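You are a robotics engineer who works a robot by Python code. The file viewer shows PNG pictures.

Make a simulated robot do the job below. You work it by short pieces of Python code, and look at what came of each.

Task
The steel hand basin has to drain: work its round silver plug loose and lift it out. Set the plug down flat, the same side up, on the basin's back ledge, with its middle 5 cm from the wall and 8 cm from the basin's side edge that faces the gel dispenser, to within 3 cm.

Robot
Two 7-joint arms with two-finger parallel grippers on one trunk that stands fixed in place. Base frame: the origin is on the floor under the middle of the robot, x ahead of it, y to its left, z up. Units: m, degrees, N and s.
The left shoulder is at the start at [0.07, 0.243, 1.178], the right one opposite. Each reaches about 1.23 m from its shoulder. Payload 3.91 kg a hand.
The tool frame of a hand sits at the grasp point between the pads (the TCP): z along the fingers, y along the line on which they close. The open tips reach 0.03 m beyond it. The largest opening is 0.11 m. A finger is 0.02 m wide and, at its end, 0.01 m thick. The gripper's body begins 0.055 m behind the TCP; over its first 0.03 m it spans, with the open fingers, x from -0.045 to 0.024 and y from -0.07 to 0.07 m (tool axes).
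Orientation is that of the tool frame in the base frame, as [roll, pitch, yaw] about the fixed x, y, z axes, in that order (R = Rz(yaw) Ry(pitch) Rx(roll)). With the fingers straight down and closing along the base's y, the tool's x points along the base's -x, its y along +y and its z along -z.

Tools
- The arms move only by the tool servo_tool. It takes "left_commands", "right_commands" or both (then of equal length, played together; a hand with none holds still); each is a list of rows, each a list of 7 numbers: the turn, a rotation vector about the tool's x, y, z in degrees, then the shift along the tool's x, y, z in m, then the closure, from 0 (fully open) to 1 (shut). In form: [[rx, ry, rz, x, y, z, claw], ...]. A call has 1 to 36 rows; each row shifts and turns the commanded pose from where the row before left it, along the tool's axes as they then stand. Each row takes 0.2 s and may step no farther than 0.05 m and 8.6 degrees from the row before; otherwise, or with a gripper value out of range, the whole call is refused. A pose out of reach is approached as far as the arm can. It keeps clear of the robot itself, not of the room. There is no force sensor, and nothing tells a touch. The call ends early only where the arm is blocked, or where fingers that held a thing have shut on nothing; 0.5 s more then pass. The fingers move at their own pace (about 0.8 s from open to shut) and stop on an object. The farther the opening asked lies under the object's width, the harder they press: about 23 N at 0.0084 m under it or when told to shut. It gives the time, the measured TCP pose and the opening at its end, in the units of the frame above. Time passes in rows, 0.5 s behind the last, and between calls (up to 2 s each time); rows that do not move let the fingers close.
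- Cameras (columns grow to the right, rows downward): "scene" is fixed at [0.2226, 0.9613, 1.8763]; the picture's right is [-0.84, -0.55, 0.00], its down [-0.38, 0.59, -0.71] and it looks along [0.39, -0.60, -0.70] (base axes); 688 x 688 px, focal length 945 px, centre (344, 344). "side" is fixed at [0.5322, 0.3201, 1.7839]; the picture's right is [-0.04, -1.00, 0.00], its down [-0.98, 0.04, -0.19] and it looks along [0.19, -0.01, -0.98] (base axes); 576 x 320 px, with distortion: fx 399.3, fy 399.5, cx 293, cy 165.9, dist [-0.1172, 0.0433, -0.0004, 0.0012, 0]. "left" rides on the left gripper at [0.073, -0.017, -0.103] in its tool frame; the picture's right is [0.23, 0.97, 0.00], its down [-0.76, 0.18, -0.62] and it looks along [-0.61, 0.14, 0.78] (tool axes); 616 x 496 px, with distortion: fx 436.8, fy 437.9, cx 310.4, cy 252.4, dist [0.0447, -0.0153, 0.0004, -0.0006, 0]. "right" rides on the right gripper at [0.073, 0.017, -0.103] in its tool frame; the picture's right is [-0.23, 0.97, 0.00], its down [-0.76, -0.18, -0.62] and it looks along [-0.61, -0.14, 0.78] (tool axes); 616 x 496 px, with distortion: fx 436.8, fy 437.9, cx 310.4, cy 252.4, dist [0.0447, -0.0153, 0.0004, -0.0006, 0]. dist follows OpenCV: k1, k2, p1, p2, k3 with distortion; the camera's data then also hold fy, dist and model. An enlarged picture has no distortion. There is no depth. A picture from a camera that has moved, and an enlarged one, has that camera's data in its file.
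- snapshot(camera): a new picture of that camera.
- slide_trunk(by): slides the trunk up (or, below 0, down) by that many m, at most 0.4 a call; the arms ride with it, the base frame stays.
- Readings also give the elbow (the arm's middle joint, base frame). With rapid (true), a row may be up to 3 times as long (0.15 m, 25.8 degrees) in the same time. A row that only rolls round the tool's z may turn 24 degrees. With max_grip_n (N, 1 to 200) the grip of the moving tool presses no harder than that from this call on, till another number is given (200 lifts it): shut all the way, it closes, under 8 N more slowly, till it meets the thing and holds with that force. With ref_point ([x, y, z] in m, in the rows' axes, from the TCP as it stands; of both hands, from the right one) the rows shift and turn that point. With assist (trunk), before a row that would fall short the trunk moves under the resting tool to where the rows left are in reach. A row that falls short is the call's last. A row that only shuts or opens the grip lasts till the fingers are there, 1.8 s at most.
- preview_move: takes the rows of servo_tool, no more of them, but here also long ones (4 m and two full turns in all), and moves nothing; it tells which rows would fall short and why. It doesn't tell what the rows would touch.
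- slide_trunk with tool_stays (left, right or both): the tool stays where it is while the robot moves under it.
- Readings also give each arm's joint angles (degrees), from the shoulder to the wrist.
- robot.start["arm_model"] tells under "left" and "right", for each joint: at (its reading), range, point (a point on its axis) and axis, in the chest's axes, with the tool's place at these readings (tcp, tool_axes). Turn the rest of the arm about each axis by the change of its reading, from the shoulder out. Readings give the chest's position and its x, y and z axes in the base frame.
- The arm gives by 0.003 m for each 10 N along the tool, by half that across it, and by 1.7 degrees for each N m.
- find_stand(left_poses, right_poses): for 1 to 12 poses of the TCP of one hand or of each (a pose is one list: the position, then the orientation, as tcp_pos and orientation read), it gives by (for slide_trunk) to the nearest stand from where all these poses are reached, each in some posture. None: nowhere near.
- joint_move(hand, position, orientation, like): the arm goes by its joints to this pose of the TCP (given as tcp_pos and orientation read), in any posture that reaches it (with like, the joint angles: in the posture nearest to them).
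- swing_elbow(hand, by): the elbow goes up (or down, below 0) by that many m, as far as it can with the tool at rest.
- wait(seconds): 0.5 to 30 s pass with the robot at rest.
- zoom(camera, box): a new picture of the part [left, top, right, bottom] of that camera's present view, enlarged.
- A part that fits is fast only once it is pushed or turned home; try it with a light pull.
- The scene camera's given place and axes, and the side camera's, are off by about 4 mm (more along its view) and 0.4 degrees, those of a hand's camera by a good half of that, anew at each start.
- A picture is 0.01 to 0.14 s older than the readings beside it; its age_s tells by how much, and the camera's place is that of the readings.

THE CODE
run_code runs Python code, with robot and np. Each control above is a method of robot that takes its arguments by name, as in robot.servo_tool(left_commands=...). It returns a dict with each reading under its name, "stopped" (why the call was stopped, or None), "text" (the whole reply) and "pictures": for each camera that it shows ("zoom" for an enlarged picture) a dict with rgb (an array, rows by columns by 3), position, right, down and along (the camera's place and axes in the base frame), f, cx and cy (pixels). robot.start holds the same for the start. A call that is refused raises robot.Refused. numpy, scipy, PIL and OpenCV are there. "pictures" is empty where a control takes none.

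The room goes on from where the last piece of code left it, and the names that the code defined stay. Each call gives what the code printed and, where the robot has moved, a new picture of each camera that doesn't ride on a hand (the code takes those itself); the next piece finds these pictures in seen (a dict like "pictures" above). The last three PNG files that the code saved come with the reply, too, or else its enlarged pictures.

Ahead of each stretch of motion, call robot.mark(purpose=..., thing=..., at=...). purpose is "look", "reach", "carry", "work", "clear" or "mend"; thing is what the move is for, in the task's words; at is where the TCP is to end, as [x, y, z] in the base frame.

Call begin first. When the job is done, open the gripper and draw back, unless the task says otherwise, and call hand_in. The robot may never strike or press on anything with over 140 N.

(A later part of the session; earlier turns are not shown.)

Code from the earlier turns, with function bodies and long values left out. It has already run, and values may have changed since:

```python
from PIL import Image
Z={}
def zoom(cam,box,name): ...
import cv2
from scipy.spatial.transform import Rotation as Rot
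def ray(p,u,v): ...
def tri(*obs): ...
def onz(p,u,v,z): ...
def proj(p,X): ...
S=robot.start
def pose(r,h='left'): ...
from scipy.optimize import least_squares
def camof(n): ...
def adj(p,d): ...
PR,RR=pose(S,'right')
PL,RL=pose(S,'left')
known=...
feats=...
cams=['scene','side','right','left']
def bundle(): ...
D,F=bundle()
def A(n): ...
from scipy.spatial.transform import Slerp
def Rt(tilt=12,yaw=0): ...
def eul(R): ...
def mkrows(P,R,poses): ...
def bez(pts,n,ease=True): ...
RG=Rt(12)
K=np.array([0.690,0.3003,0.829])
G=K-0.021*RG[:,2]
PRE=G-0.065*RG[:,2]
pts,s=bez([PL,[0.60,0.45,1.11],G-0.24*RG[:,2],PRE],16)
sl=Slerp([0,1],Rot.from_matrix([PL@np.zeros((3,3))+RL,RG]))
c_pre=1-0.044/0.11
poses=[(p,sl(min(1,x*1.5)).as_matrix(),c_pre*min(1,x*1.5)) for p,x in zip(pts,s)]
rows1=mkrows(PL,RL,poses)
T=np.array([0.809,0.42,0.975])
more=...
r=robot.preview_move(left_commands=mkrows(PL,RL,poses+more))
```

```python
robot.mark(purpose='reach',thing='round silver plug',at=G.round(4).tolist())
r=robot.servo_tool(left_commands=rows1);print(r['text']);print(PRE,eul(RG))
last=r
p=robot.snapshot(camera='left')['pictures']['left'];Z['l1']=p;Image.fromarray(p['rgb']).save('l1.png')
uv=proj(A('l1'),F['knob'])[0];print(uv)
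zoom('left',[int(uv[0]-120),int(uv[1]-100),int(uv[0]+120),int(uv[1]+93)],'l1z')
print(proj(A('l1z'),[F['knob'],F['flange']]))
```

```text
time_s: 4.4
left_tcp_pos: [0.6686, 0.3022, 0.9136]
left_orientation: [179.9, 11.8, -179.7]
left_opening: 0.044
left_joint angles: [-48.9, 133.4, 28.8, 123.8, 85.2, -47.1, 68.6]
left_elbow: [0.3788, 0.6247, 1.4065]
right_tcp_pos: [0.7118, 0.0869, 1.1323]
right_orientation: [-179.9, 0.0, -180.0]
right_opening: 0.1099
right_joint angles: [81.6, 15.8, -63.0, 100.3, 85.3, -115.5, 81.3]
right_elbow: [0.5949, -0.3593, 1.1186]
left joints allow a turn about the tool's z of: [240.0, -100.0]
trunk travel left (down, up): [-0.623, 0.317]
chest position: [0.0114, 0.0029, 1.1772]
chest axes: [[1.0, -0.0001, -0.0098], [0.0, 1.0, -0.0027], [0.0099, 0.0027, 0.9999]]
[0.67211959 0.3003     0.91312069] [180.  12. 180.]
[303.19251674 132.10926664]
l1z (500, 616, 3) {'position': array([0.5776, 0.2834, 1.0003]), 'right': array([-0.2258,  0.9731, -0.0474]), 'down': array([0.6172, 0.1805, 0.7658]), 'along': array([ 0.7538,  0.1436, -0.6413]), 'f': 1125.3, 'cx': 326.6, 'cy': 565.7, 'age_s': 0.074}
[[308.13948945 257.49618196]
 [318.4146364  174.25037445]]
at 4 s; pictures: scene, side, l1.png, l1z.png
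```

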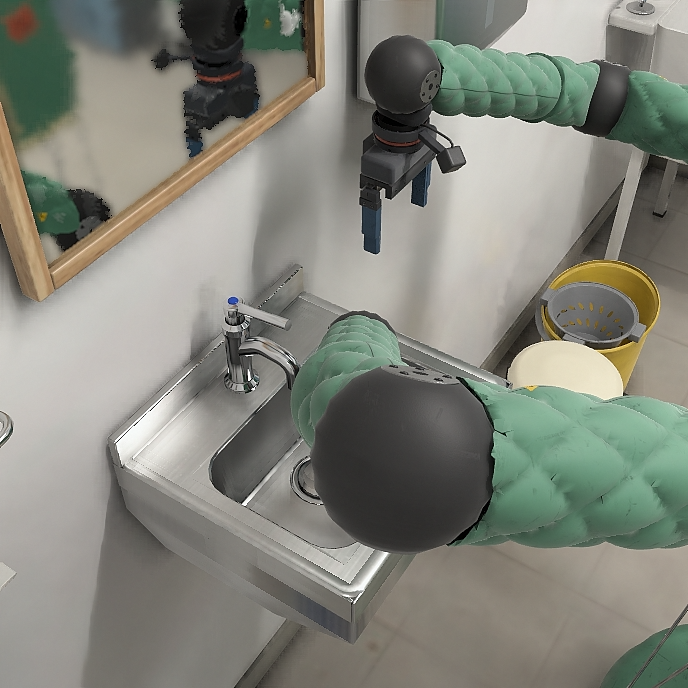

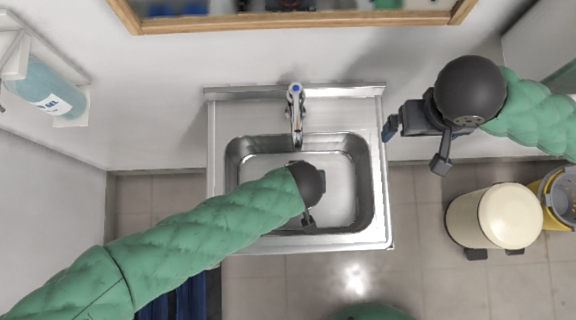

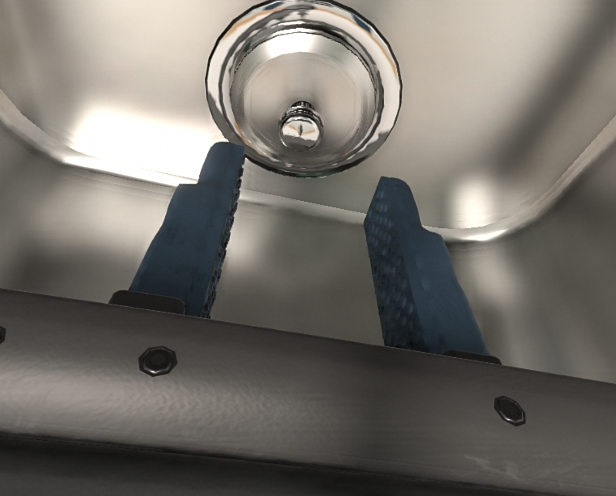

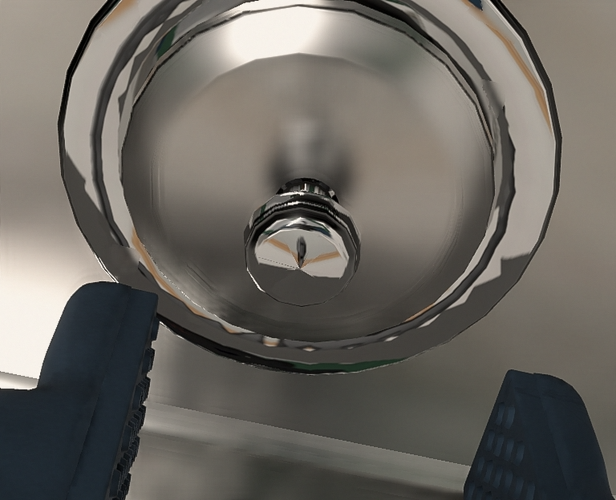

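```python
P,R=PL.copy(),RL.copy()
for w in rows1:
    R=R@Rot.from_rotvec(w[:3],degrees=True).as_matrix();P=P+R@w[3:6]
print('post-turn semantic',P)
P1,R1=pose(last)
pp=Z['l1'];print('cam in tool',R1.T@(pp['position']-P1), RL.T@(Z['l0']['position']-PL))
print(proj(A('l1z'),[P1+R1@[.01,-.022,.03],P1+R1@[.01,.022,.03],P1+R1@[-.01,.022,.03]]))
known+= [('l1z',P1+R1@[.01,-.022,.03],(159,292),3),('l1z',P1+R1@[.01,.022,.03],(507,369),3)]
feats['knob'].append(('l1z',300,268,4))
D,F=bundle()
im=Z['l1z']['rgb'].copy()
def circ(c,rad,n=60):
    a=np.linspace(0,2*np.pi,n);return np.array(c)+rad*np.stack([np.cos(a),np.sin(a),0*a],1)
k=F['knob']
for z,rad in ((F['flange'][2],.0455),(F['disc'][2],.0335),(.816,.0055),(.829,.0098)):
    for u,v in proj(A('l1z'),circ([k[0],k[1],z],rad)): cv2.circle(im,(int(round(u)),int(round(v))),1,(255,0,0),-1)
Image.fromarray(im).save('ov.png')
zoom('scene',[95,370,265,540],'sc_ledge')
print(robot.snapshot(camera='left')['text'])
```

```text
post-turn semantic [0.67404505 0.30030341 0.91504292]
cam in tool [ 0.07144226 -0.01814261 -0.10352864] [ 0.07155091 -0.01805532 -0.10339368]
[[170.04752457 290.43380996]
 [510.50663372 363.29098135]
 [463.74633248 488.50136692]]
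res [ 0.7  0.2  1.3 -0.4 -0.4  0.1  0.3 -0.3 -0.5  0.5  0.5 -0.2  0.7 -0.
  0.2 -0.3  0.3 -0.1  1.1 -1.3  1.3  0.5  0.  -0.1 -0.   0.2 -0.1  0.6
  0.6 -0.1  0.4 -0.2 -0.8  0.2 -0.1 -0.4  0.5  0.6  0.1 -0.4 -0.4  0.1
 -1.  -0.1 -0.5  1.1 -1.  -0.1 -0.9  0.9  2.   0.3 -0.3 -1.1  0.1 -0.4
 -0.  -0.5  0.7 -0.8  0.1  0.  -0.1 -0.2 -0.  -0.   0.   0.   0.1  0.1
 -0.1 -0.2  0.2  0.  -0.1 -0.3 -0.1 -0.   0.1  0.1  0.2  0.1 -0.1 -0.2
 -0.6  0.3  1.1  0.8  0.5  0.4  0.2 -0.2 -0.6 -0.2 -0.4 -0.1 -0.4 -0.2
  0.3  0.6 -0.4 -0.2  0.3  0.6 -0.1 -0.   0.   0.1  0.4 -0.  -0.2 -0.4
 -0.2 -0.   0.1  0.2]
knob [0.6906 0.3    0.8337] [0.001  0.0005 0.0015]
flange [0.6905 0.3005 0.8073] [0.0011 0.0008 0.002 ]
disc [0.6906 0.3003 0.8115] [0.0012 0.001  0.0022]
blue [0.8196 0.3004 1.079 ] [0.0011 0.0009 0.0015]
lever [0.7351 0.3002 1.0804] [0.0013 0.0014 0.0022]
spout [0.7312 0.2999 0.9744] [0.002  0.0022 0.0036]
tapbase [0.821  0.3001 0.9305] [0.002  0.0017 0.0033]
bRt [0.8702 0.1015 0.9767] [0.0015 0.0012 0.002 ]
bRb [0.8575 0.1015 0.9279] [0.0016 0.0013 0.0023]
bLt [0.8691 0.4995 0.9786] [0.0016 0.001  0.0022]
bLtf [0.8569 0.4987 0.9786] [0.0016 0.001  0.0022]
bLb [0.8568 0.4991 0.9301] [0.0017 0.0011 0.0024]
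fR [0.513  0.1009 0.9269] [0.0016 0.0029 0.0045]
fL [0.5136 0.4978 0.9259] [0.0014 0.0015 0.0035]
sc_ledge (688, 688, 3) {'position': array([0.2226, 0.9613, 1.8763]), 'right': array([-0.8372, -0.5469,  0.    ]), 'down': array([-0.3844,  0.5884, -0.7113]), 'along': array([ 0.389 , -0.5955, -0.7029]), 'f': 3825.0, 'cx': 1007.7, 'cy': -105.2, 'age_s': 0.097}
taken
at 4 s; pictures: ov.png, sc_ledge.png
```

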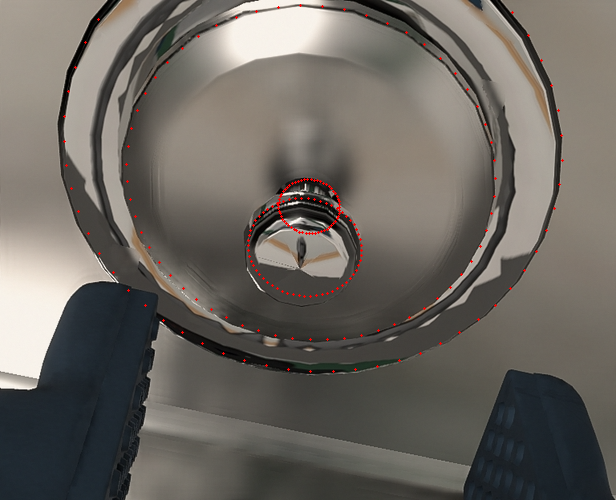

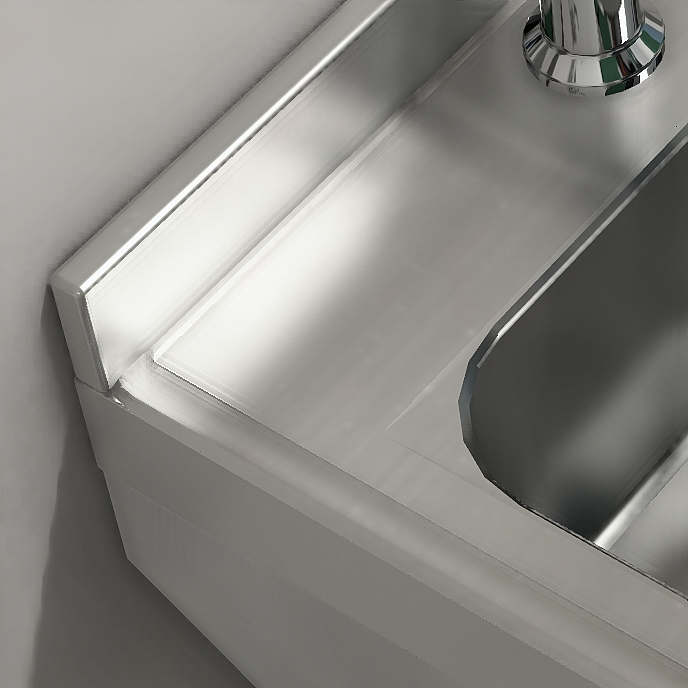

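```python
K=np.array([0.6908,0.2998,0.830]);G=K-0.021*RG[:,2]
P,R=pose(last)
pts,s=bez([P,G],6)
r=robot.servo_tool(left_commands=mkrows(P,R,[(p,R,c_pre) for p in pts]));last=r;print(r['text']);print(G)
def look(name,box=[190,130,430,323]):
    p=robot.snapshot(camera='left')['pictures']['left'];Z[name]=p;Image.fromarray(p['rgb']).save(name+'.png')
    zoom('left',box,name+'z')
look('l2')
print(proj(A('l2z'),[F['knob'],F['flange']]))
```

```text
time_s: 6.0
left_tcp_pos: [0.6879, 0.2974, 0.8522]
left_orientation: [179.9, 11.8, -179.7]
left_opening: 0.044
left_joint angles: [-56.3, 136.2, 29.4, 119.9, 80.1, -43.5, 72.1]
left_elbow: [0.4246, 0.6058, 1.3745]
right_tcp_pos: [0.7118, 0.0869, 1.1323]
right_orientation: [-179.8, 0.0, -180.0]
right_opening: 0.1099
right_joint angles: [81.6, 15.8, -63.0, 100.3, 85.3, -115.6, 81.4]
right_elbow: [0.5949, -0.3593, 1.1186]
left joints allow a turn about the tool's z of: [240.0, -100.0]
trunk travel left (down, up): [-0.623, 0.317]
chest position: [0.0118, 0.0028, 1.1768]
chest axes: [[0.9999, 0.0, -0.0102], [0.0, 1.0, -0.0026], [0.0102, 0.0026, 0.9999]]
[0.68643385 0.2998     0.8505411 ]
l2z (500, 616, 3) {'position': array([0.5962, 0.2799, 0.937 ]), 'right': array([-0.2248,  0.9733, -0.0461]), 'down': array([0.6176, 0.179 , 0.7658]), 'along': array([ 0.7536,  0.1437, -0.6415]), 'f': 1124.9, 'cx': 308.7, 'cy': 316.2, 'age_s': 0.073}
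[[312.82876859 204.72378657]
 [324.62231314  69.80272184]]
at 6 s; pictures: scene, side, l2.png, l2z.png
```

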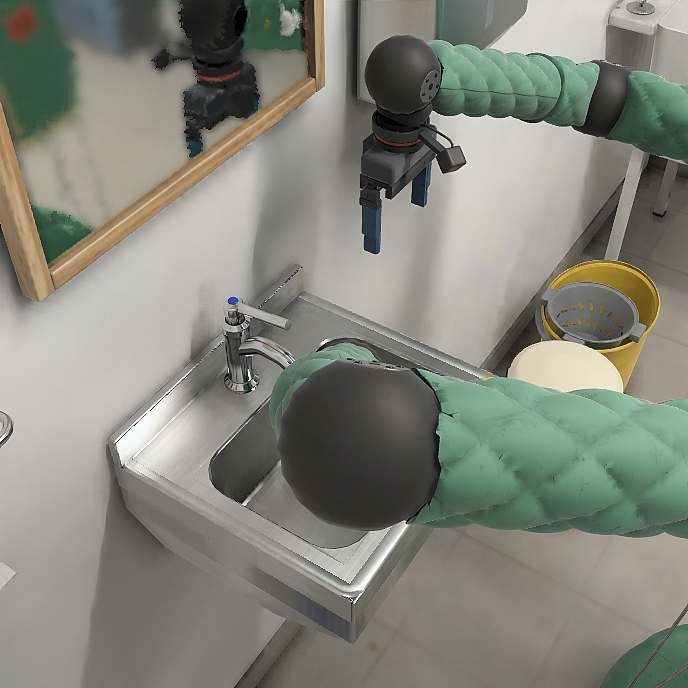

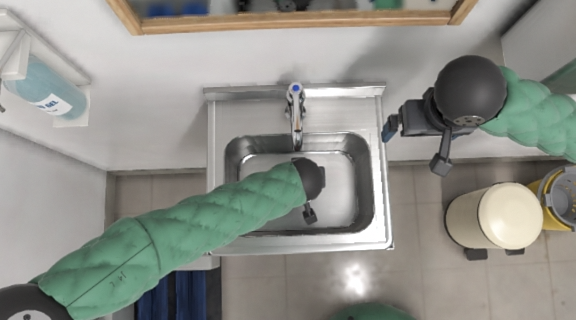

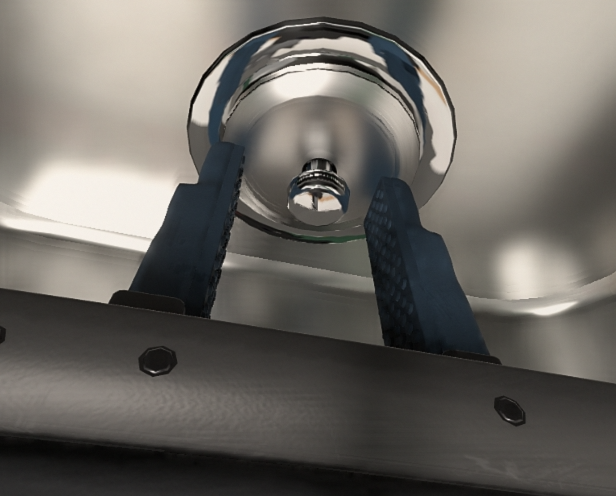

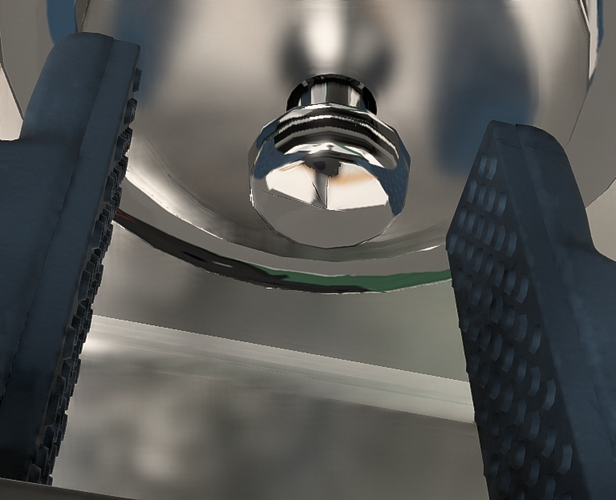

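```python
def intool(n,d):
    p=dict(Z[n]);p['position']=np.array([0.073,-0.017,-0.103])
    for k in('right','down','along'):p[k]=RL.T@Z['l0'][k]
    return adj(p,d)
kn=[('l0',[.01,-.055,.03],(138,123),2),('l0',[-.01,-.055,.03],(138,178),2),('l0',[.01,.055,.03],(473,195),2),('l0',[-.01,.055,.03],(448,239),2),
('l2z',[.01,-.022,.03],(141,44),3),('l2z',[.01,.022,.03],(491,120),3),('l2z',[-.01,.022,.03],(446,243),3)]
def res(d):
    return np.concatenate([d[:6]/([.0025]*3+[.005]*3)]+[(proj(intool(n,d[:6]),np.array(X)+[0,np.sign(X[1])*d[6],0])[0]-uv)/s for n,X,uv,s in kn])
o=least_squares(res,np.zeros(7),x_scale=.01);dT=o.x[:6];print(o.x,o.fun.round(1))
P,R=pose(last);up=R.T@[0,0,1.]
def fitcirc(n,pts,rad,up,c0):
    cam=intool(n,dT)
    def f(c):
        e=[]
        for u,v in pts:
            o,d=ray(cam,u,v);X=o+d*((c-o)@up)/(d@up);e.append(np.linalg.norm(X-c)-rad)
        return np.array(e)*1000
    o=least_squares(f,c0,x_scale=.01);return o.x,o.fun.round(2)
print('flange r',np.linalg.norm(onz(A('sc_plug2'),46,352,.8073)-onz(A('sc_plug2'),648,352,.8073))/2,np.linalg.norm(onz(A('sd_plug2'),163,157,.8073)-onz(A('sd_plug2'),409.5,157,.8073))/2)
c,e=fitcirc('l2',[(187,125),(196,87),(220,54),(252,31),(289,19),(325,17),(361,22),(395,37),(427,62),(450,97),(456,135),(447,172),(425,205),(322,243),(287,239),(255,225)],0.0458,up,[0,0,.044])
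print('flange in tool',c,e,'knob head',c+up*0.0227,'top',c+up*0.0264, proj(intool('l2z',dT),c+up*0.0264))
o_,d_=ray(intool('l2z',dT),326,207)
for z in(.016,.018,.02):print(o_+d_*(z-o_[2])/d_[2])
```

```text
[ 0.00059937 -0.00166187  0.00053553  0.00095622  0.0007037  -0.00091032
  0.00116624] [ 0.2 -0.7  0.2  0.2  0.1 -0.2 -0.  -0.2  0.4  0.5 -0.3 -0.1  0.   0.5
 -0.2  0.1  0.3 -0.2 -0.1 -0.4]
flange r 0.045848255146733755 0.045931470692761406
flange in tool [0.00756681 0.00257954 0.03978361] [ 0.09  0.12  0.11  0.29  0.18 -0.06  0.   -0.3  -0.31 -0.06 -0.12 -0.09
  0.56  0.22  0.36 -1.03] knob head [0.00292475 0.00261832 0.01756336] top [0.00216812 0.00262464 0.01394155] [[327.14398094 205.06063246]]
[0.00057792 0.00289769 0.016     ]
[-0.00067265  0.00323003  0.018     ]
[-0.00192323  0.00356237  0.02      ]
at 6 s; pictures: none, as the robot has not moved
```

```python
r=robot.servo_tool(left_commands=[[0,0,0,0.0012,0.0025,-0.001,0.68],[0,0,0,0,0,0,1.0]]);last=r;print(r['text'])
look('l3')
c,e=0,0
```

```text
time_s: 7.0
left_tcp_pos: [0.6856, 0.3014, 0.851]
left_orientation: [180.0, 12.1, -179.9]
left_opening: 0.0189
left_joint angles: [-56.0, 135.8, 29.1, 120.2, 79.6, -43.5, 72.2]
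left_elbow: [0.4201, 0.6074, 1.3765]
right_tcp_pos: [0.7119, 0.087, 1.1322]
right_orientation: [-179.9, 0.0, -180.0]
right_opening: 0.1099
right_joint angles: [81.6, 15.8, -63.0, 100.3, 85.3, -115.6, 81.4]
right_elbow: [0.5949, -0.3593, 1.1186]
left joints allow a turn about the tool's z of: [240.0, -100.0]
trunk travel left (down, up): [-0.623, 0.317]
chest position: [0.0118, 0.0029, 1.1767]
chest axes: [[0.9999, 0.0, -0.0102], [0.0, 1.0, -0.0026], [0.0102, 0.0026, 0.9999]]
l3z (500, 616, 3) {'position': array([0.5943, 0.2827, 0.9377]), 'right': array([-0.2244,  0.9733, -0.0469]), 'down': array([0.6146, 0.1787, 0.7683]), 'along': array([ 0.7562,  0.1437, -0.6383]), 'f': 1124.9, 'cx': 308.7, 'cy': 316.2, 'age_s': 0.089}
at 7 s; pictures: scene, side, l3.png, l3z.png
```

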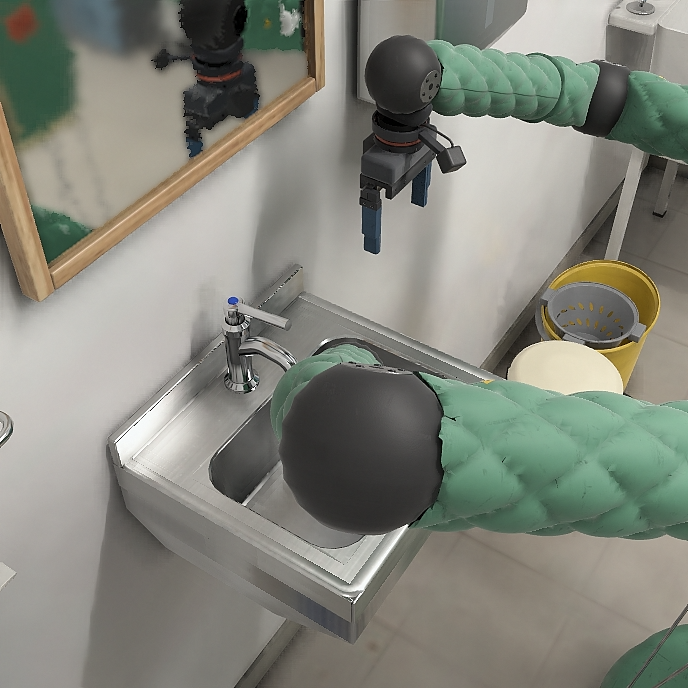

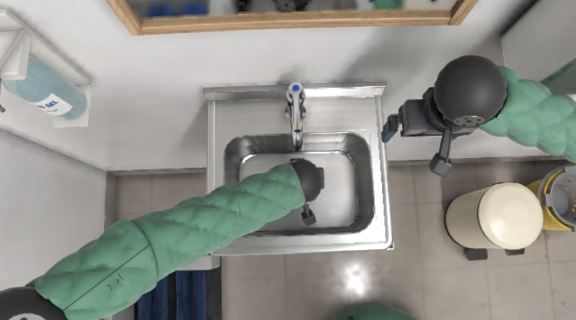

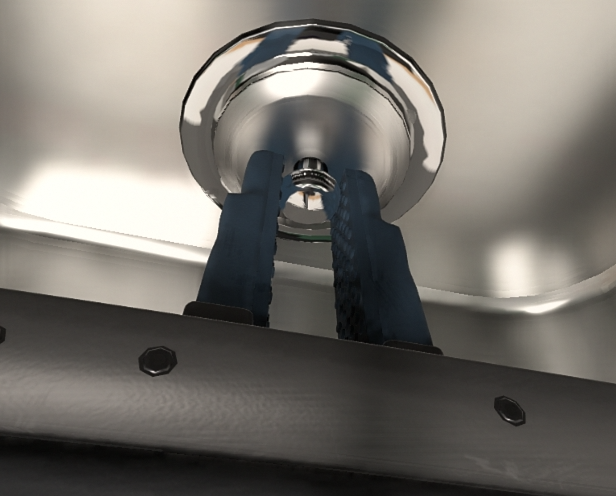

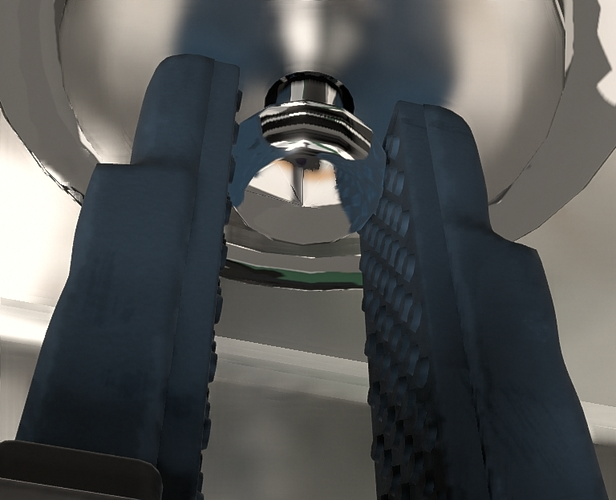

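```python
P0,R0=pose(last);kt=np.array([0.001,0,0.0195]);K0=P0+R0@kt
def held(k,yaw=0):
    R=Rot.from_euler('z',yaw,degrees=True).as_matrix()@R0
    return (np.array(k)-R@kt,R,1.0)
seq=[(5,.0004),(11,.001),(12,.0016),(6,.0024),(-2,.0032),(-9,.004),(-12,.005),(-9,.0064),(-4,.008),(0,.010)]
rows=mkrows(P0,R0,[held(K0+[0,0,dz],y) for y,dz in seq])
robot.mark(purpose='work',thing='round silver plug',at=(P0+[0,0,.01]).round(4).tolist())
r=robot.servo_tool(left_commands=rows);last=r;print(r['text'])
look('l4',[160,0,470,250])
```

```text
time_s: 9.5
left_tcp_pos: [0.6855, 0.3015, 0.8624]
left_orientation: [-179.9, 11.9, 179.8]
left_opening: 0.0189
left_joint angles: [-54.7, 135.6, 28.7, 120.5, 81.1, -43.5, 70.7]
left_elbow: [0.412, 0.6116, 1.3814]
right_tcp_pos: [0.7118, 0.0869, 1.1323]
right_orientation: [-179.9, 0.0, -180.0]
right_opening: 0.1099
right_joint angles: [81.6, 15.8, -63.0, 100.3, 85.3, -115.6, 81.4]
right_elbow: [0.5949, -0.3593, 1.1186]
left joints allow a turn about the tool's z of: [240.0, -100.0]
trunk travel left (down, up): [-0.623, 0.317]
chest position: [0.0117, 0.0028, 1.1767]
chest axes: [[0.9999, 0.0, -0.0101], [-0.0001, 1.0, -0.0025], [0.0101, 0.0025, 0.9999]]
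l4z (500, 616, 3) {'position': array([0.5931, 0.2843, 0.9476]), 'right': array([-0.2194,  0.9744, -0.0491]), 'down': array([0.6165, 0.1775, 0.7671]), 'along': array([ 0.7562,  0.138 , -0.6397]), 'f': 872.7, 'cx': 298.7, 'cy': 500.6, 'age_s': 0.07}
at 9 s; pictures: scene, side, l4.png, l4z.png
```

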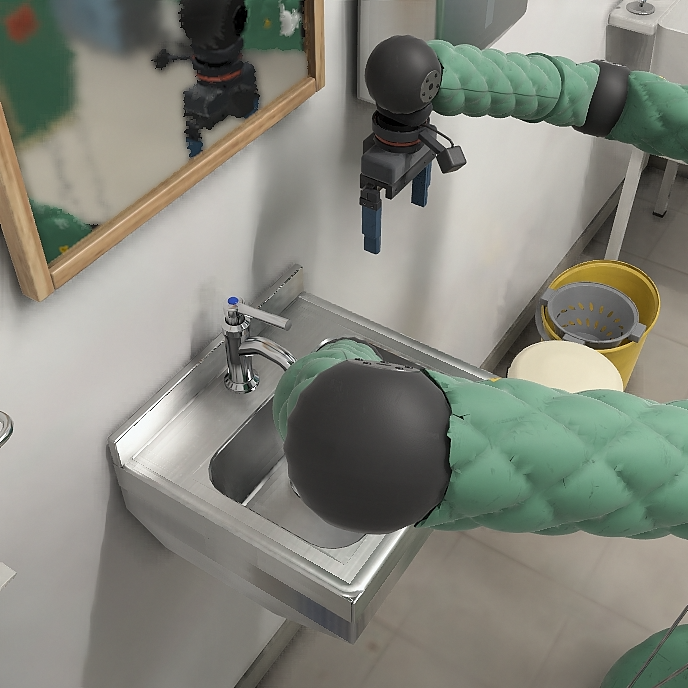

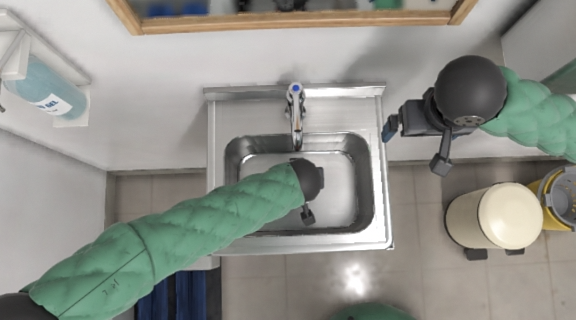

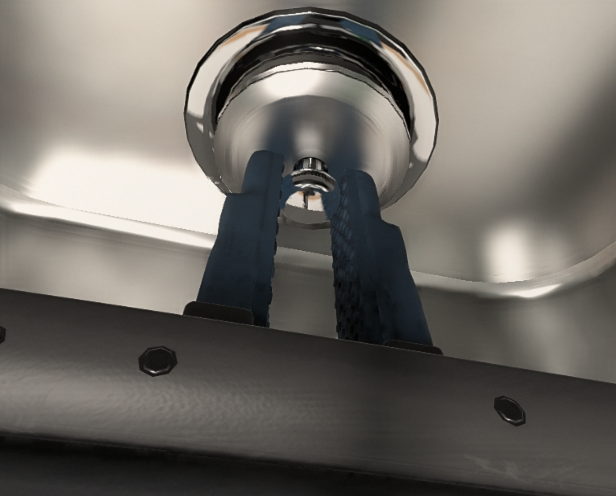

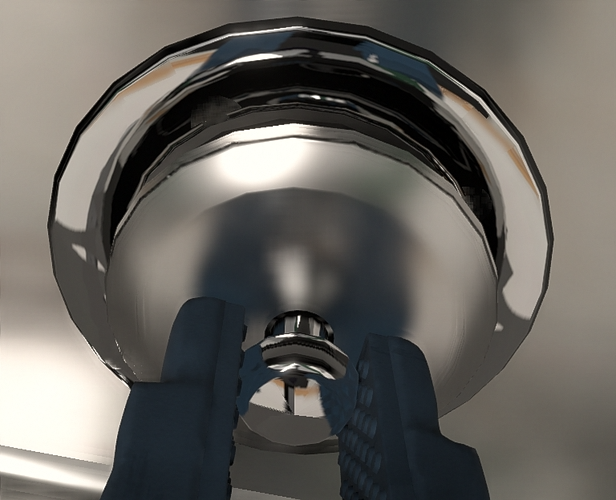

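```python
from scipy.interpolate import CubicSpline
ks=K0+[0,0,.010]
W=np.array([ks,ks+[-.0005,0,.014],ks+[-.007,.004,.042],[0.676,0.333,0.925],[0.686,0.382,0.975],[0.728,0.415,1.007],[0.780,0.420,1.012],[0.812,0.420,0.996]])
L=np.r_[0,np.cumsum(np.linalg.norm(np.diff(W,axis=0),axis=1))];cs=CubicSpline(L,W,bc_type='natural')
def box(x0,x1,y0,y1,z0,z1):
    return np.array(np.meshgrid(np.linspace(x0,x1,7),np.linspace(y0,y1,25),np.linspace(z0,z1,8))).reshape(3,-1).T
body=np.vstack([box(-.045,.024,-.07,.07,-.10,-.055),box(-.038,.038,-.038,.038,-.15,-.10),box(-.046,.046,-.046,.046,-.235,-.15),box(-.01,.01,-.025,.025,-.055,.03)])
caps=[([.731,.3,.98],[.735,.3,1.0],.011),([.735,.3,1.0],[.76,.3,1.018],.012),([.76,.3,1.018],[.82,.3,1.01],.012),([.82,.3,.93],[.82,.3,1.075],.022),([.82,.3,1.07],[.738,.3,1.08],.008)]
def dseg(X,a,b):
    a,b=np.array(a),np.array(b);t=np.clip((X-a)@(b-a)/((b-a)@(b-a)),0,1);return np.linalg.norm(X-a-t[:,None]*(b-a),axis=1)
n=20;s=np.arange(1,n+1)/n;s=s*s*(3-2*s);path=cs(s*L[-1])
for k in path:
    P,R,_=held(k);X=P+body@R.T;pl=np.vstack([circ(k-[0,0,.018],.035),circ(k-[0,0,.045],.035)])
    print(k.round(3),'hand-tap %.3f plug-tap %.3f wall %.3f'%(min(dseg(X,a,b).min()-q for a,b,q in caps),min(dseg(pl,a,b).min()-q for a,b,q in caps),.87-X[:,0].max()))
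rows3=mkrows(*held(ks)[:2],[held(k) for k in path])
print(robot.preview_move(left_commands=rows3)['text'])
```

```text
[0.689 0.301 0.844] hand-tap 0.013 plug-tap 0.120 wall 0.152
[0.689 0.301 0.851] hand-tap 0.012 plug-tap 0.115 wall 0.152
[0.687 0.302 0.861] hand-tap 0.011 plug-tap 0.109 wall 0.153
[0.684 0.303 0.874] hand-tap 0.011 plug-tap 0.103 wall 0.156
[0.68  0.307 0.889] hand-tap 0.012 plug-tap 0.098 wall 0.160
[0.678 0.317 0.905] hand-tap 0.014 plug-tap 0.084 wall 0.163
[0.676 0.33  0.922] hand-tap 0.018 plug-tap 0.070 wall 0.164
[0.676 0.345 0.938] hand-tap 0.024 plug-tap 0.059 wall 0.165
[0.678 0.361 0.955] hand-tap 0.031 plug-tap 0.052 wall 0.163
[0.684 0.378 0.971] hand-tap 0.023 plug-tap 0.051 wall 0.157
[0.694 0.393 0.985] hand-tap 0.021 plug-tap 0.055 wall 0.146
[0.709 0.406 0.998] hand-tap 0.028 plug-tap 0.062 wall 0.131
[0.728 0.415 1.007] hand-tap 0.037 plug-tap 0.069 wall 0.113
[0.748 0.419 1.013] hand-tap 0.041 plug-tap 0.073 wall 0.093
[0.767 0.42  1.014] hand-tap 0.037 plug-tap 0.074 wall 0.074
[0.783 0.42  1.011] hand-tap 0.032 plug-tap 0.069 wall 0.058
[0.795 0.42  1.006] hand-tap 0.030 plug-tap 0.066 wall 0.045
[0.804 0.42  1.001] hand-tap 0.028 plug-tap 0.064 wall 0.036
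[0.81  0.42  0.997] hand-tap 0.028 plug-tap 0.063 wall 0.030
[0.812 0.42  0.996] hand-tap 0.028 plug-tap 0.063 wall 0.029
every row is in reach
at 9 s; pictures: scene, side
```

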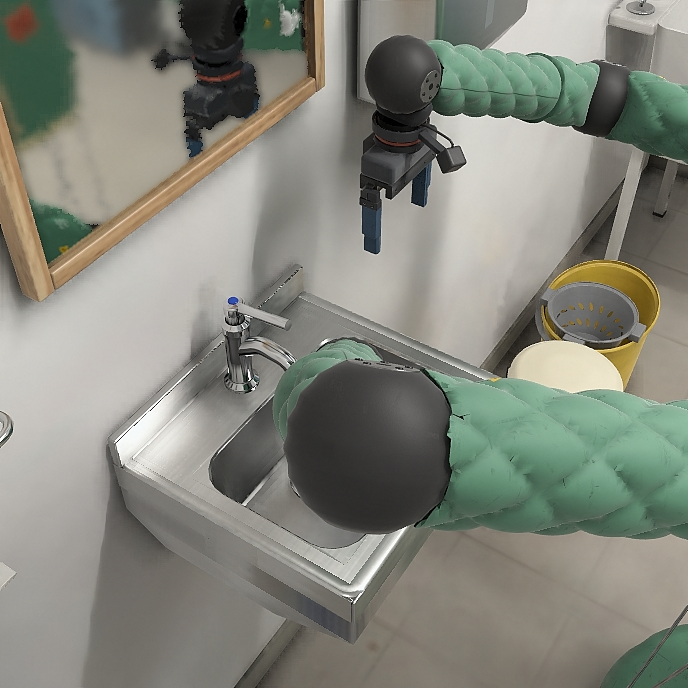

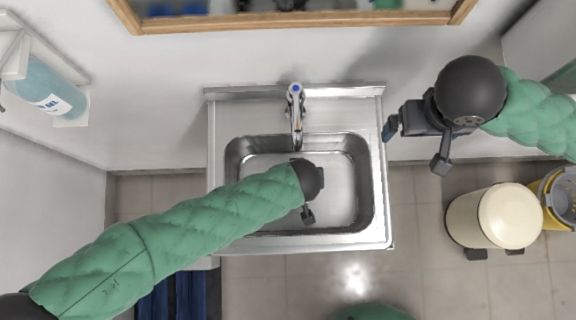

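```python
robot.mark(purpose='carry',thing='round silver plug',at=held([0.812,0.420,0.958])[0].round(4).tolist())
r=robot.servo_tool(left_commands=rows3);last=r;print(r['text']);print(held(path[-1])[0])
look('l5',[160,0,470,250])
uv=proj(A('scene0'),[0.812,0.42,0.96])[0];print(uv)
zoom('scene',[int(uv[0]-58),int(uv[1]-58),int(uv[0]+57),int(uv[1]+57)],'sc_h')
```

```text
time_s: 13.8
left_tcp_pos: [0.8112, 0.4199, 1.0149]
left_orientation: [179.7, 11.8, -180.0]
left_opening: 0.0189
left_joint angles: [-46.1, 131.0, 31.7, 102.2, 105.6, -54.9, 37.8]
left_elbow: [0.359, 0.6381, 1.4124]
right_tcp_pos: [0.7119, 0.0868, 1.1322]
right_orientation: [-179.8, 0.0, -180.0]
right_opening: 0.1099
right_joint angles: [81.6, 15.8, -62.9, 100.3, 85.4, -115.6, 81.4]
right_elbow: [0.5949, -0.3593, 1.1186]
left joints allow a turn about the tool's z of: [210.0, -140.0]
trunk travel left (down, up): [-0.623, 0.317]
chest position: [0.0122, 0.0024, 1.1757]
chest axes: [[0.9999, 0.0, -0.0104], [0.0, 1.0, -0.0031], [0.0104, 0.0031, 0.9999]]
[0.80889023 0.41999457 1.01527639]
l5z (500, 616, 3) {'position': array([0.719 , 0.4017, 1.1013]), 'right': array([-0.2241,  0.9737, -0.0422]), 'down': array([0.6165, 0.1751, 0.7676]), 'along': array([ 0.7547,  0.146 , -0.6395]), 'f': 872.7, 'cx': 298.7, 'cy': 500.6, 'age_s': 0.083}
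[187.29124375 426.36364807]
sc_h (688, 688, 3) {'position': array([0.2226, 0.9613, 1.8763]), 'right': array([-0.8372, -0.5469,  0.    ]), 'down': array([-0.3844,  0.5884, -0.7113]), 'along': array([ 0.389 , -0.5955, -0.7029]), 'f': 5654.4, 'cx': 1286.3, 'cy': -143.6, 'age_s': 0.072}
at 14 s; pictures: scene, side, l5.png, l5z.png, sc_h.png
```

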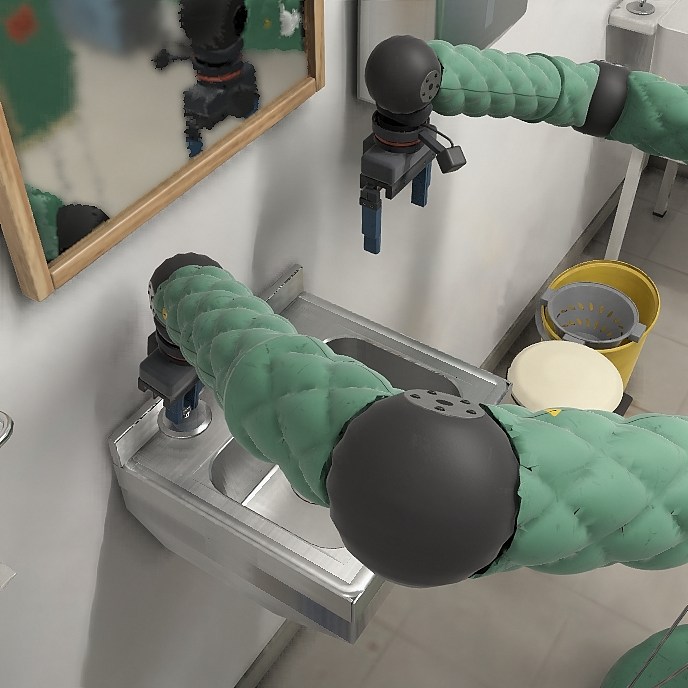

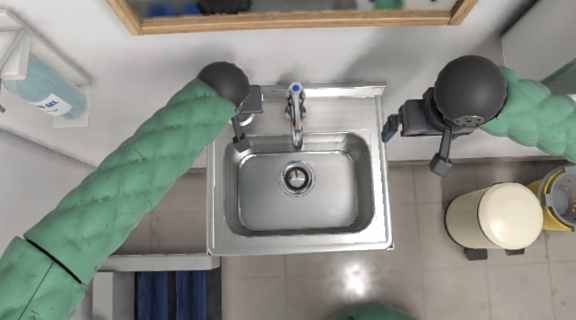

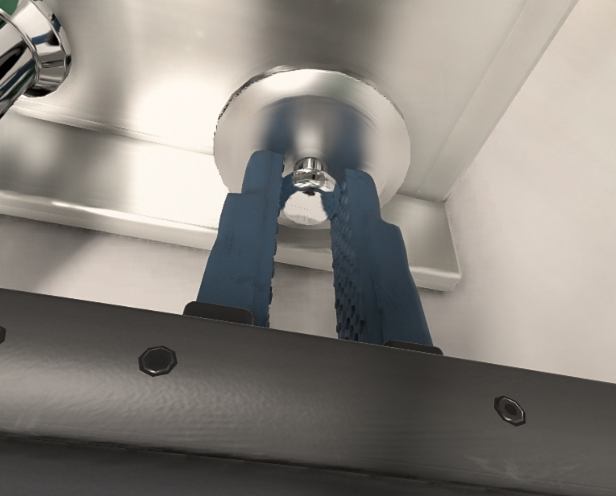

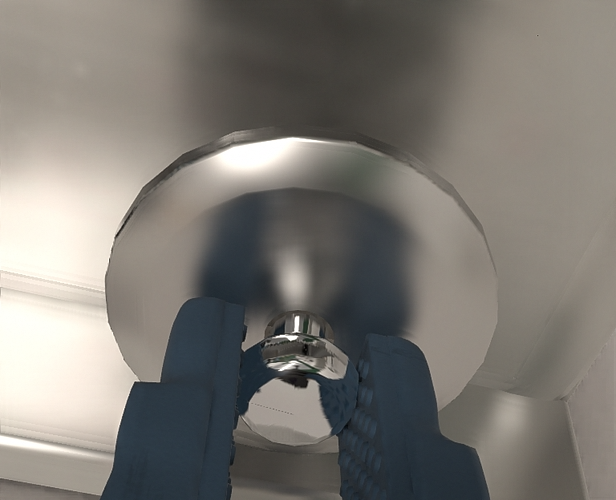

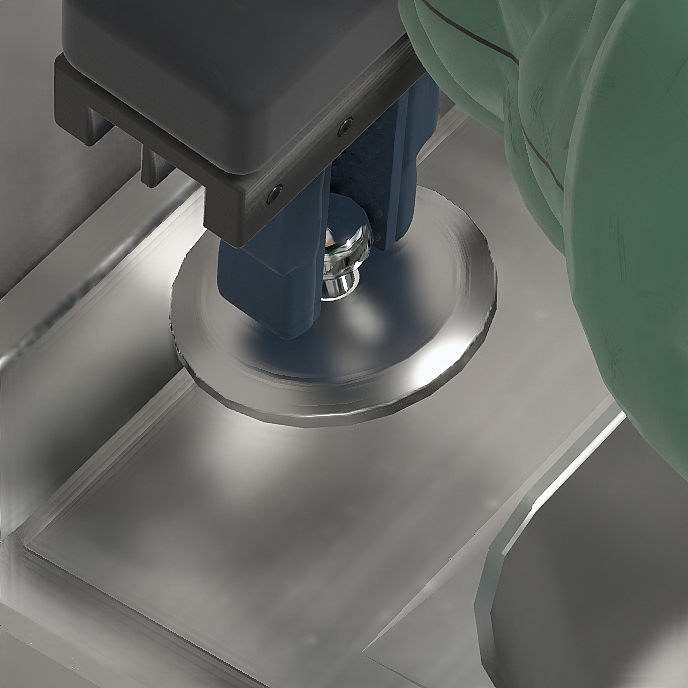

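```python
zoom('side',[272,155,322,203],'sd_drain')
zoom('side',[195,80,315,147],'sd_h')
zoom('right',[340,40,616,280],'r0z')
```

```text
sd_drain (320, 576, 3) {'position': array([0.5322, 0.3201, 1.7839]), 'right': array([-0.0379, -0.9993,  0.    ]), 'down': array([-0.9815,  0.0373, -0.1878]), 'along': array([ 0.1876, -0.0071, -0.9822]), 'f': 2662.2, 'cx': 261.1, 'cy': 72.6, 'age_s': 0.098}
sd_h (320, 576, 3) {'position': array([0.5322, 0.3201, 1.7839]), 'right': array([-0.0379, -0.9993,  0.    ]), 'down': array([-0.9815,  0.0373, -0.1878]), 'along': array([ 0.1876, -0.0071, -0.9822]), 'f': 1876.1, 'cx': 469.3, 'cy': 408.5, 'age_s': 0.098}
r0z (500, 616, 3) {'position': array([0.6397, 0.1044, 1.2349]), 'right': array([ 0.227 ,  0.9739, -0.0029]), 'down': array([ 0.7627, -0.1758,  0.6224]), 'along': array([ 0.6056, -0.1435, -0.7827]), 'f': 920.5, 'cx': -34.0, 'cy': 442.3, 'age_s': 0.102}
at 14 s; pictures: sd_drain.png, sd_h.png, r0z.png
```

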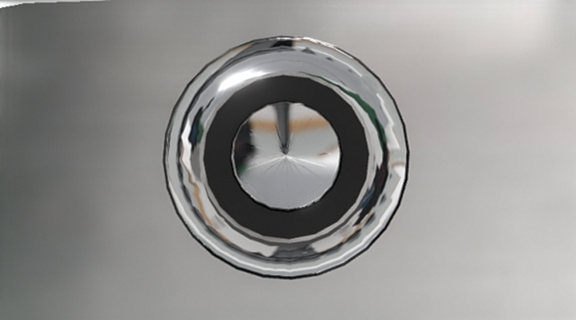

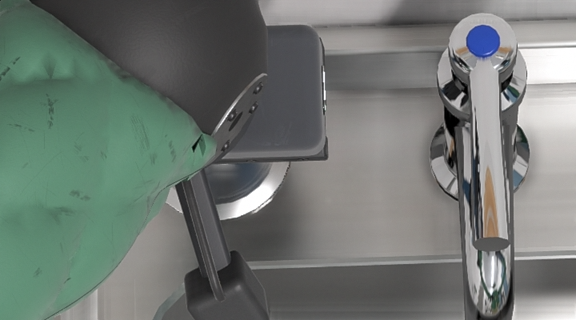

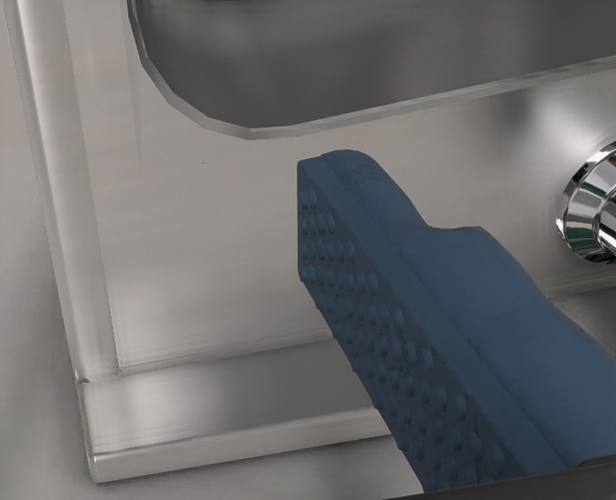

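```python
def T(*obs):return tri(*[(A(n),u,v) for n,u,v in obs])
print('deck cornerR',T(('sc_tap',478,218),('r0z',119,375)),T(('sc_tap',478,218),('r0z',119,375),('sd_ledge',504,110)))
print('deck cornerL',T(('sc_ledge',155,360),('sd_ledge',58,124)))
for z in(.920,.923,.926,.929):
    print(z,'bowl back edge x',onz(A('r0z'),420,110,z)[0],onz(A('sc_h'),560,458,z)[0],onz(A('sd_h'),350,257,z)[0],onz(A('sc_tap'),370,639,z)[0],
     '| bowl left y',onz(A('sc_ledge'),560,528,z)[1],onz(A('sd_ledge'),80,300,z)[1],'| right y',onz(A('r0z'),127,5,z)[1],onz(A('sd_ledge'),496,290,z)[1],onz(A('sc_basin'),500,183,z)[1])
obs=[('sc_ledge',[(590,97),(560,91),(535,72),(630,89),(655,70)]),('sc_tap',[(215,660),(175,654),(145,634),(255,650),(285,625)]),('r0z',[(616,141),(585,160),(565,190),(556,220),(563,250)]),('sd_h',[(430,155),(436,182),(455,201),(531,152),(523,184)]),('l5',[(72,55),(66,30),(57,8),(67,75)])]
def f(c):
    e=[]
    for n,ps in obs:
        for u,v in ps:
            o,d=ray(A(n),u,v);X=o+d*(c[2]-o[2])/d[2];e.append(1000*(np.linalg.norm(X[:2]-c[:2])-c[3]))
    return e
o=least_squares(f,[.82,.3,.926,.024],x_scale=.01);print('tap foot',o.x,o.fun.round(1))
print('plug',[onz(A('sc_h'),333,292,z) for z in(.973,.976,.979)])
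print('corner L',T(('l5',458,290),('sc_corner',85,289)),T(('l5',445,202),('sc_corner',155,430)))
```

```text
deck cornerR (array([0.8551, 0.1178, 0.9301]), [0.0013, 0.0013]) (array([0.8538, 0.1179, 0.9309]), [0.001, 0.0019, 0.0015])
deck cornerL (array([0.8535, 0.4811, 0.9305]), [0.0001, 0.0001])
0.92 bowl back edge x 0.7786 0.7799 0.7769 0.7796 | bowl left y 0.457 0.4656 | right y 0.1384 0.1329 0.1279
0.923 bowl back edge x 0.7773 0.7782 0.7761 0.7779 | bowl left y 0.4585 0.4651 | right y 0.1381 0.1335 0.1305
0.926 bowl back edge x 0.7759 0.7764 0.7752 0.7761 | bowl left y 0.4601 0.4646 | right y 0.1378 0.1341 0.1331
0.929 bowl back edge x 0.7746 0.7746 0.7744 0.7744 | bowl left y 0.4617 0.464 | right y 0.1375 0.1348 0.1357
tap foot [0.82072693 0.30026071 0.93142984 0.02457354] [-0.4 -1.  -1.8  0.1 -0.2 -0.4 -0.7 -0.7 -0.4 -0.8 -0.9  0.5 -0.4 -0.1
  1.4 -0.8 -0.3  0.2  0.  -0.1  1.1  2.   3.7  0. ]
plug [array([0.8164, 0.4174, 0.973 ]), array([0.8145, 0.4192, 0.976 ]), array([0.8125, 0.421 , 0.979 ])]
corner L (array([0.8658, 0.5011, 0.9799]), [0.0016, 0.0016]) (array([0.8564, 0.4992, 0.9304]), [0.0001, 0.0001])
at 14 s; pictures: none, as the robot has not moved
```

```python
P,R=pose(last)
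pts,s=bez([P,P+[0.0008,0,-0.0393]],7)
r=robot.servo_tool(left_commands=mkrows(P,R,[(p,R,1.0) for p in pts]));last=r;print(r['text']);print(pts[-1])
look('l6',[160,0,470,250])
zoom('scene',[129,368,244,483],'sc_h2')
```

```text
time_s: 15.7
left_tcp_pos: [0.8097, 0.4177, 0.9749]
left_orientation: [179.7, 11.8, -179.9]
left_opening: 0.0189
left_joint angles: [-48.9, 131.5, 30.8, 102.4, 103.5, -51.7, 39.3]
left_elbow: [0.3728, 0.6367, 1.3968]
right_tcp_pos: [0.7118, 0.0868, 1.1323]
right_orientation: [-179.9, 0.0, -180.0]
right_opening: 0.1099
right_joint angles: [81.6, 15.8, -62.9, 100.3, 85.4, -115.6, 81.4]
right_elbow: [0.5949, -0.3593, 1.1186]
left joints allow a turn about the tool's z of: [210.0, -140.0]
trunk travel left (down, up): [-0.623, 0.317]
chest position: [0.0121, 0.0023, 1.1757]
chest axes: [[0.9999, 0.0, -0.0103], [0.0, 1.0, -0.0031], [0.0103, 0.0031, 0.9999]]
[0.812  0.4199 0.9756]
l6z (500, 616, 3) {'position': array([0.7186, 0.4009, 1.0613]), 'right': array([-0.2235,  0.9737, -0.0423]), 'down': array([0.6162, 0.1748, 0.768 ]), 'along': array([ 0.7552,  0.1456, -0.639 ]), 'f': 872.7, 'cx': 298.7, 'cy': 500.6, 'age_s': 0.098}
sc_h2 (688, 688, 3) {'position': array([0.2226, 0.9613, 1.8763]), 'right': array([-0.8372, -0.5469,  0.    ]), 'down': array([-0.3844,  0.5884, -0.7113]), 'along': array([ 0.389 , -0.5955, -0.7029]), 'f': 5654.4, 'cx': 1286.3, 'cy': -143.6, 'age_s': 0.087}
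at 16 s; pictures: scene, side, l6.png, l6z.png, sc_h2.png
```

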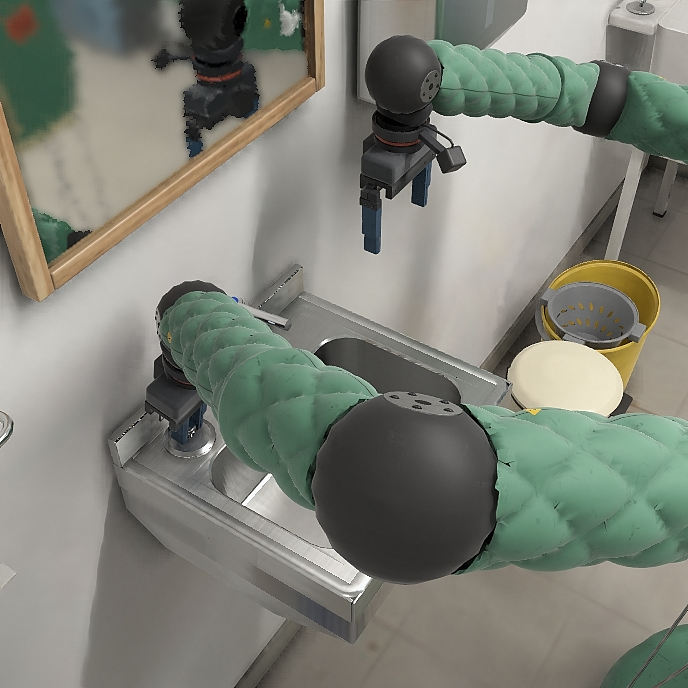

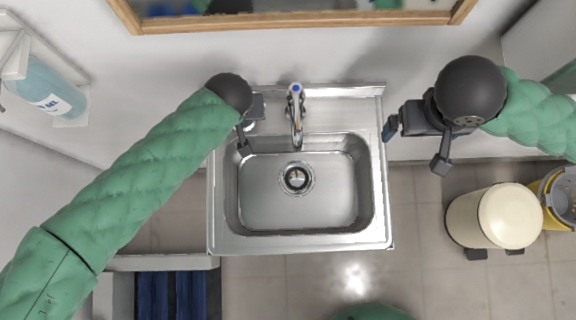

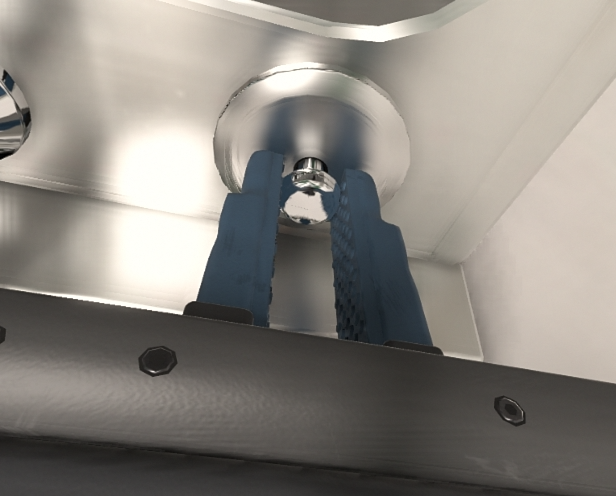

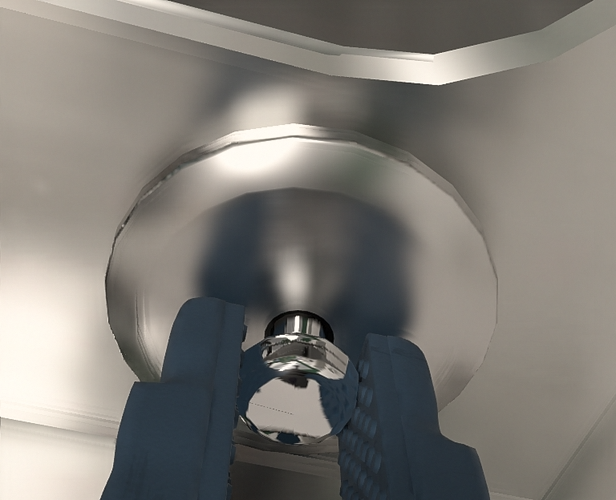

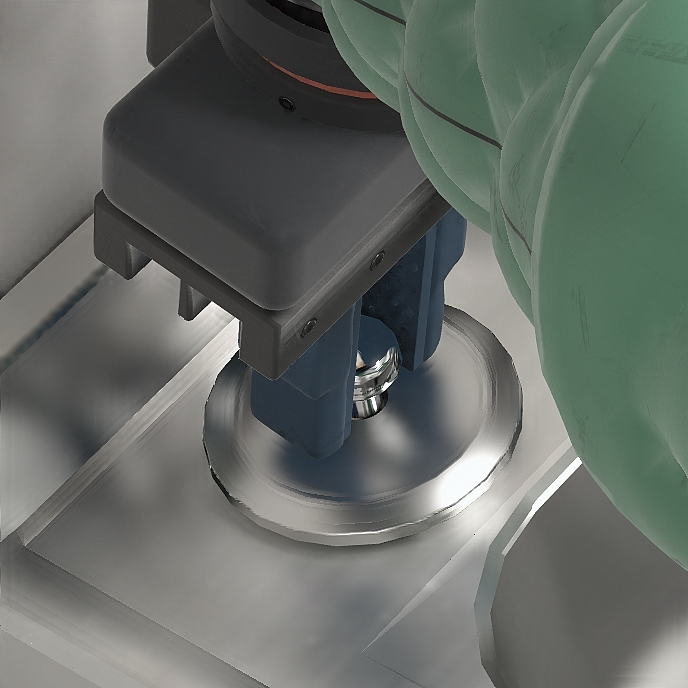

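```python
X=onz(A('sc_h'),274,194,1.070);print(X,proj(A('sc_h2'),X+[0.0008,0,-0.0393]),'seen 309,327')
print('bowl vertex',T(('l6z',439,85),('sc_h2',475,610)),T(('l6z',329,77),('sc_h2',487,551)),T(('l6',432,253),('sc_ledge',155,360)))
c,e=fitcirc('l6z',[(106,275),(114,232),(140,195),(186,165),(240,143),(298,137),(355,144),(412,167),(458,202),(486,244),(498,293),(490,338),(468,385),(110,322),(128,370)],0.0338,pose(last)[1].T@[0,0,1.],[0,0,.04])
P,R=pose(last);print(c,e,P+R@c)
zoom('scene',[155,420,230,480],'sc_h3')
```

```text
[0.7776 0.4628 1.07  ] [[296.594943   327.02736028]] seen 309,327
bowl vertex (array([0.7758, 0.4336, 0.9135]), [0.0024, 0.0024]) (array([0.7837, 0.4171, 0.9084]), [0.0001, 0.0001]) (array([0.8512, 0.4826, 0.9326]), [0.0007, 0.0007])
[ 0.00579334 -0.00038251  0.03664423] [-0.22  0.5   0.43 -0.27 -0.12 -0.17 -0.07 -0.04  0.16  0.15  0.11 -0.35
  0.13 -0.46  0.19] [0.81152332 0.41751254 0.93784397]
sc_h3 (688, 688, 3) {'position': array([0.2226, 0.9613, 1.8763]), 'right': array([-0.8372, -0.5469,  0.    ]), 'down': array([-0.3844,  0.5884, -0.7113]), 'along': array([ 0.389 , -0.5955, -0.7029]), 'f': 8670.0, 'cx': 1733.8, 'cy': -628.4, 'age_s': 0.087}
at 16 s; pictures: sc_h3.png
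```

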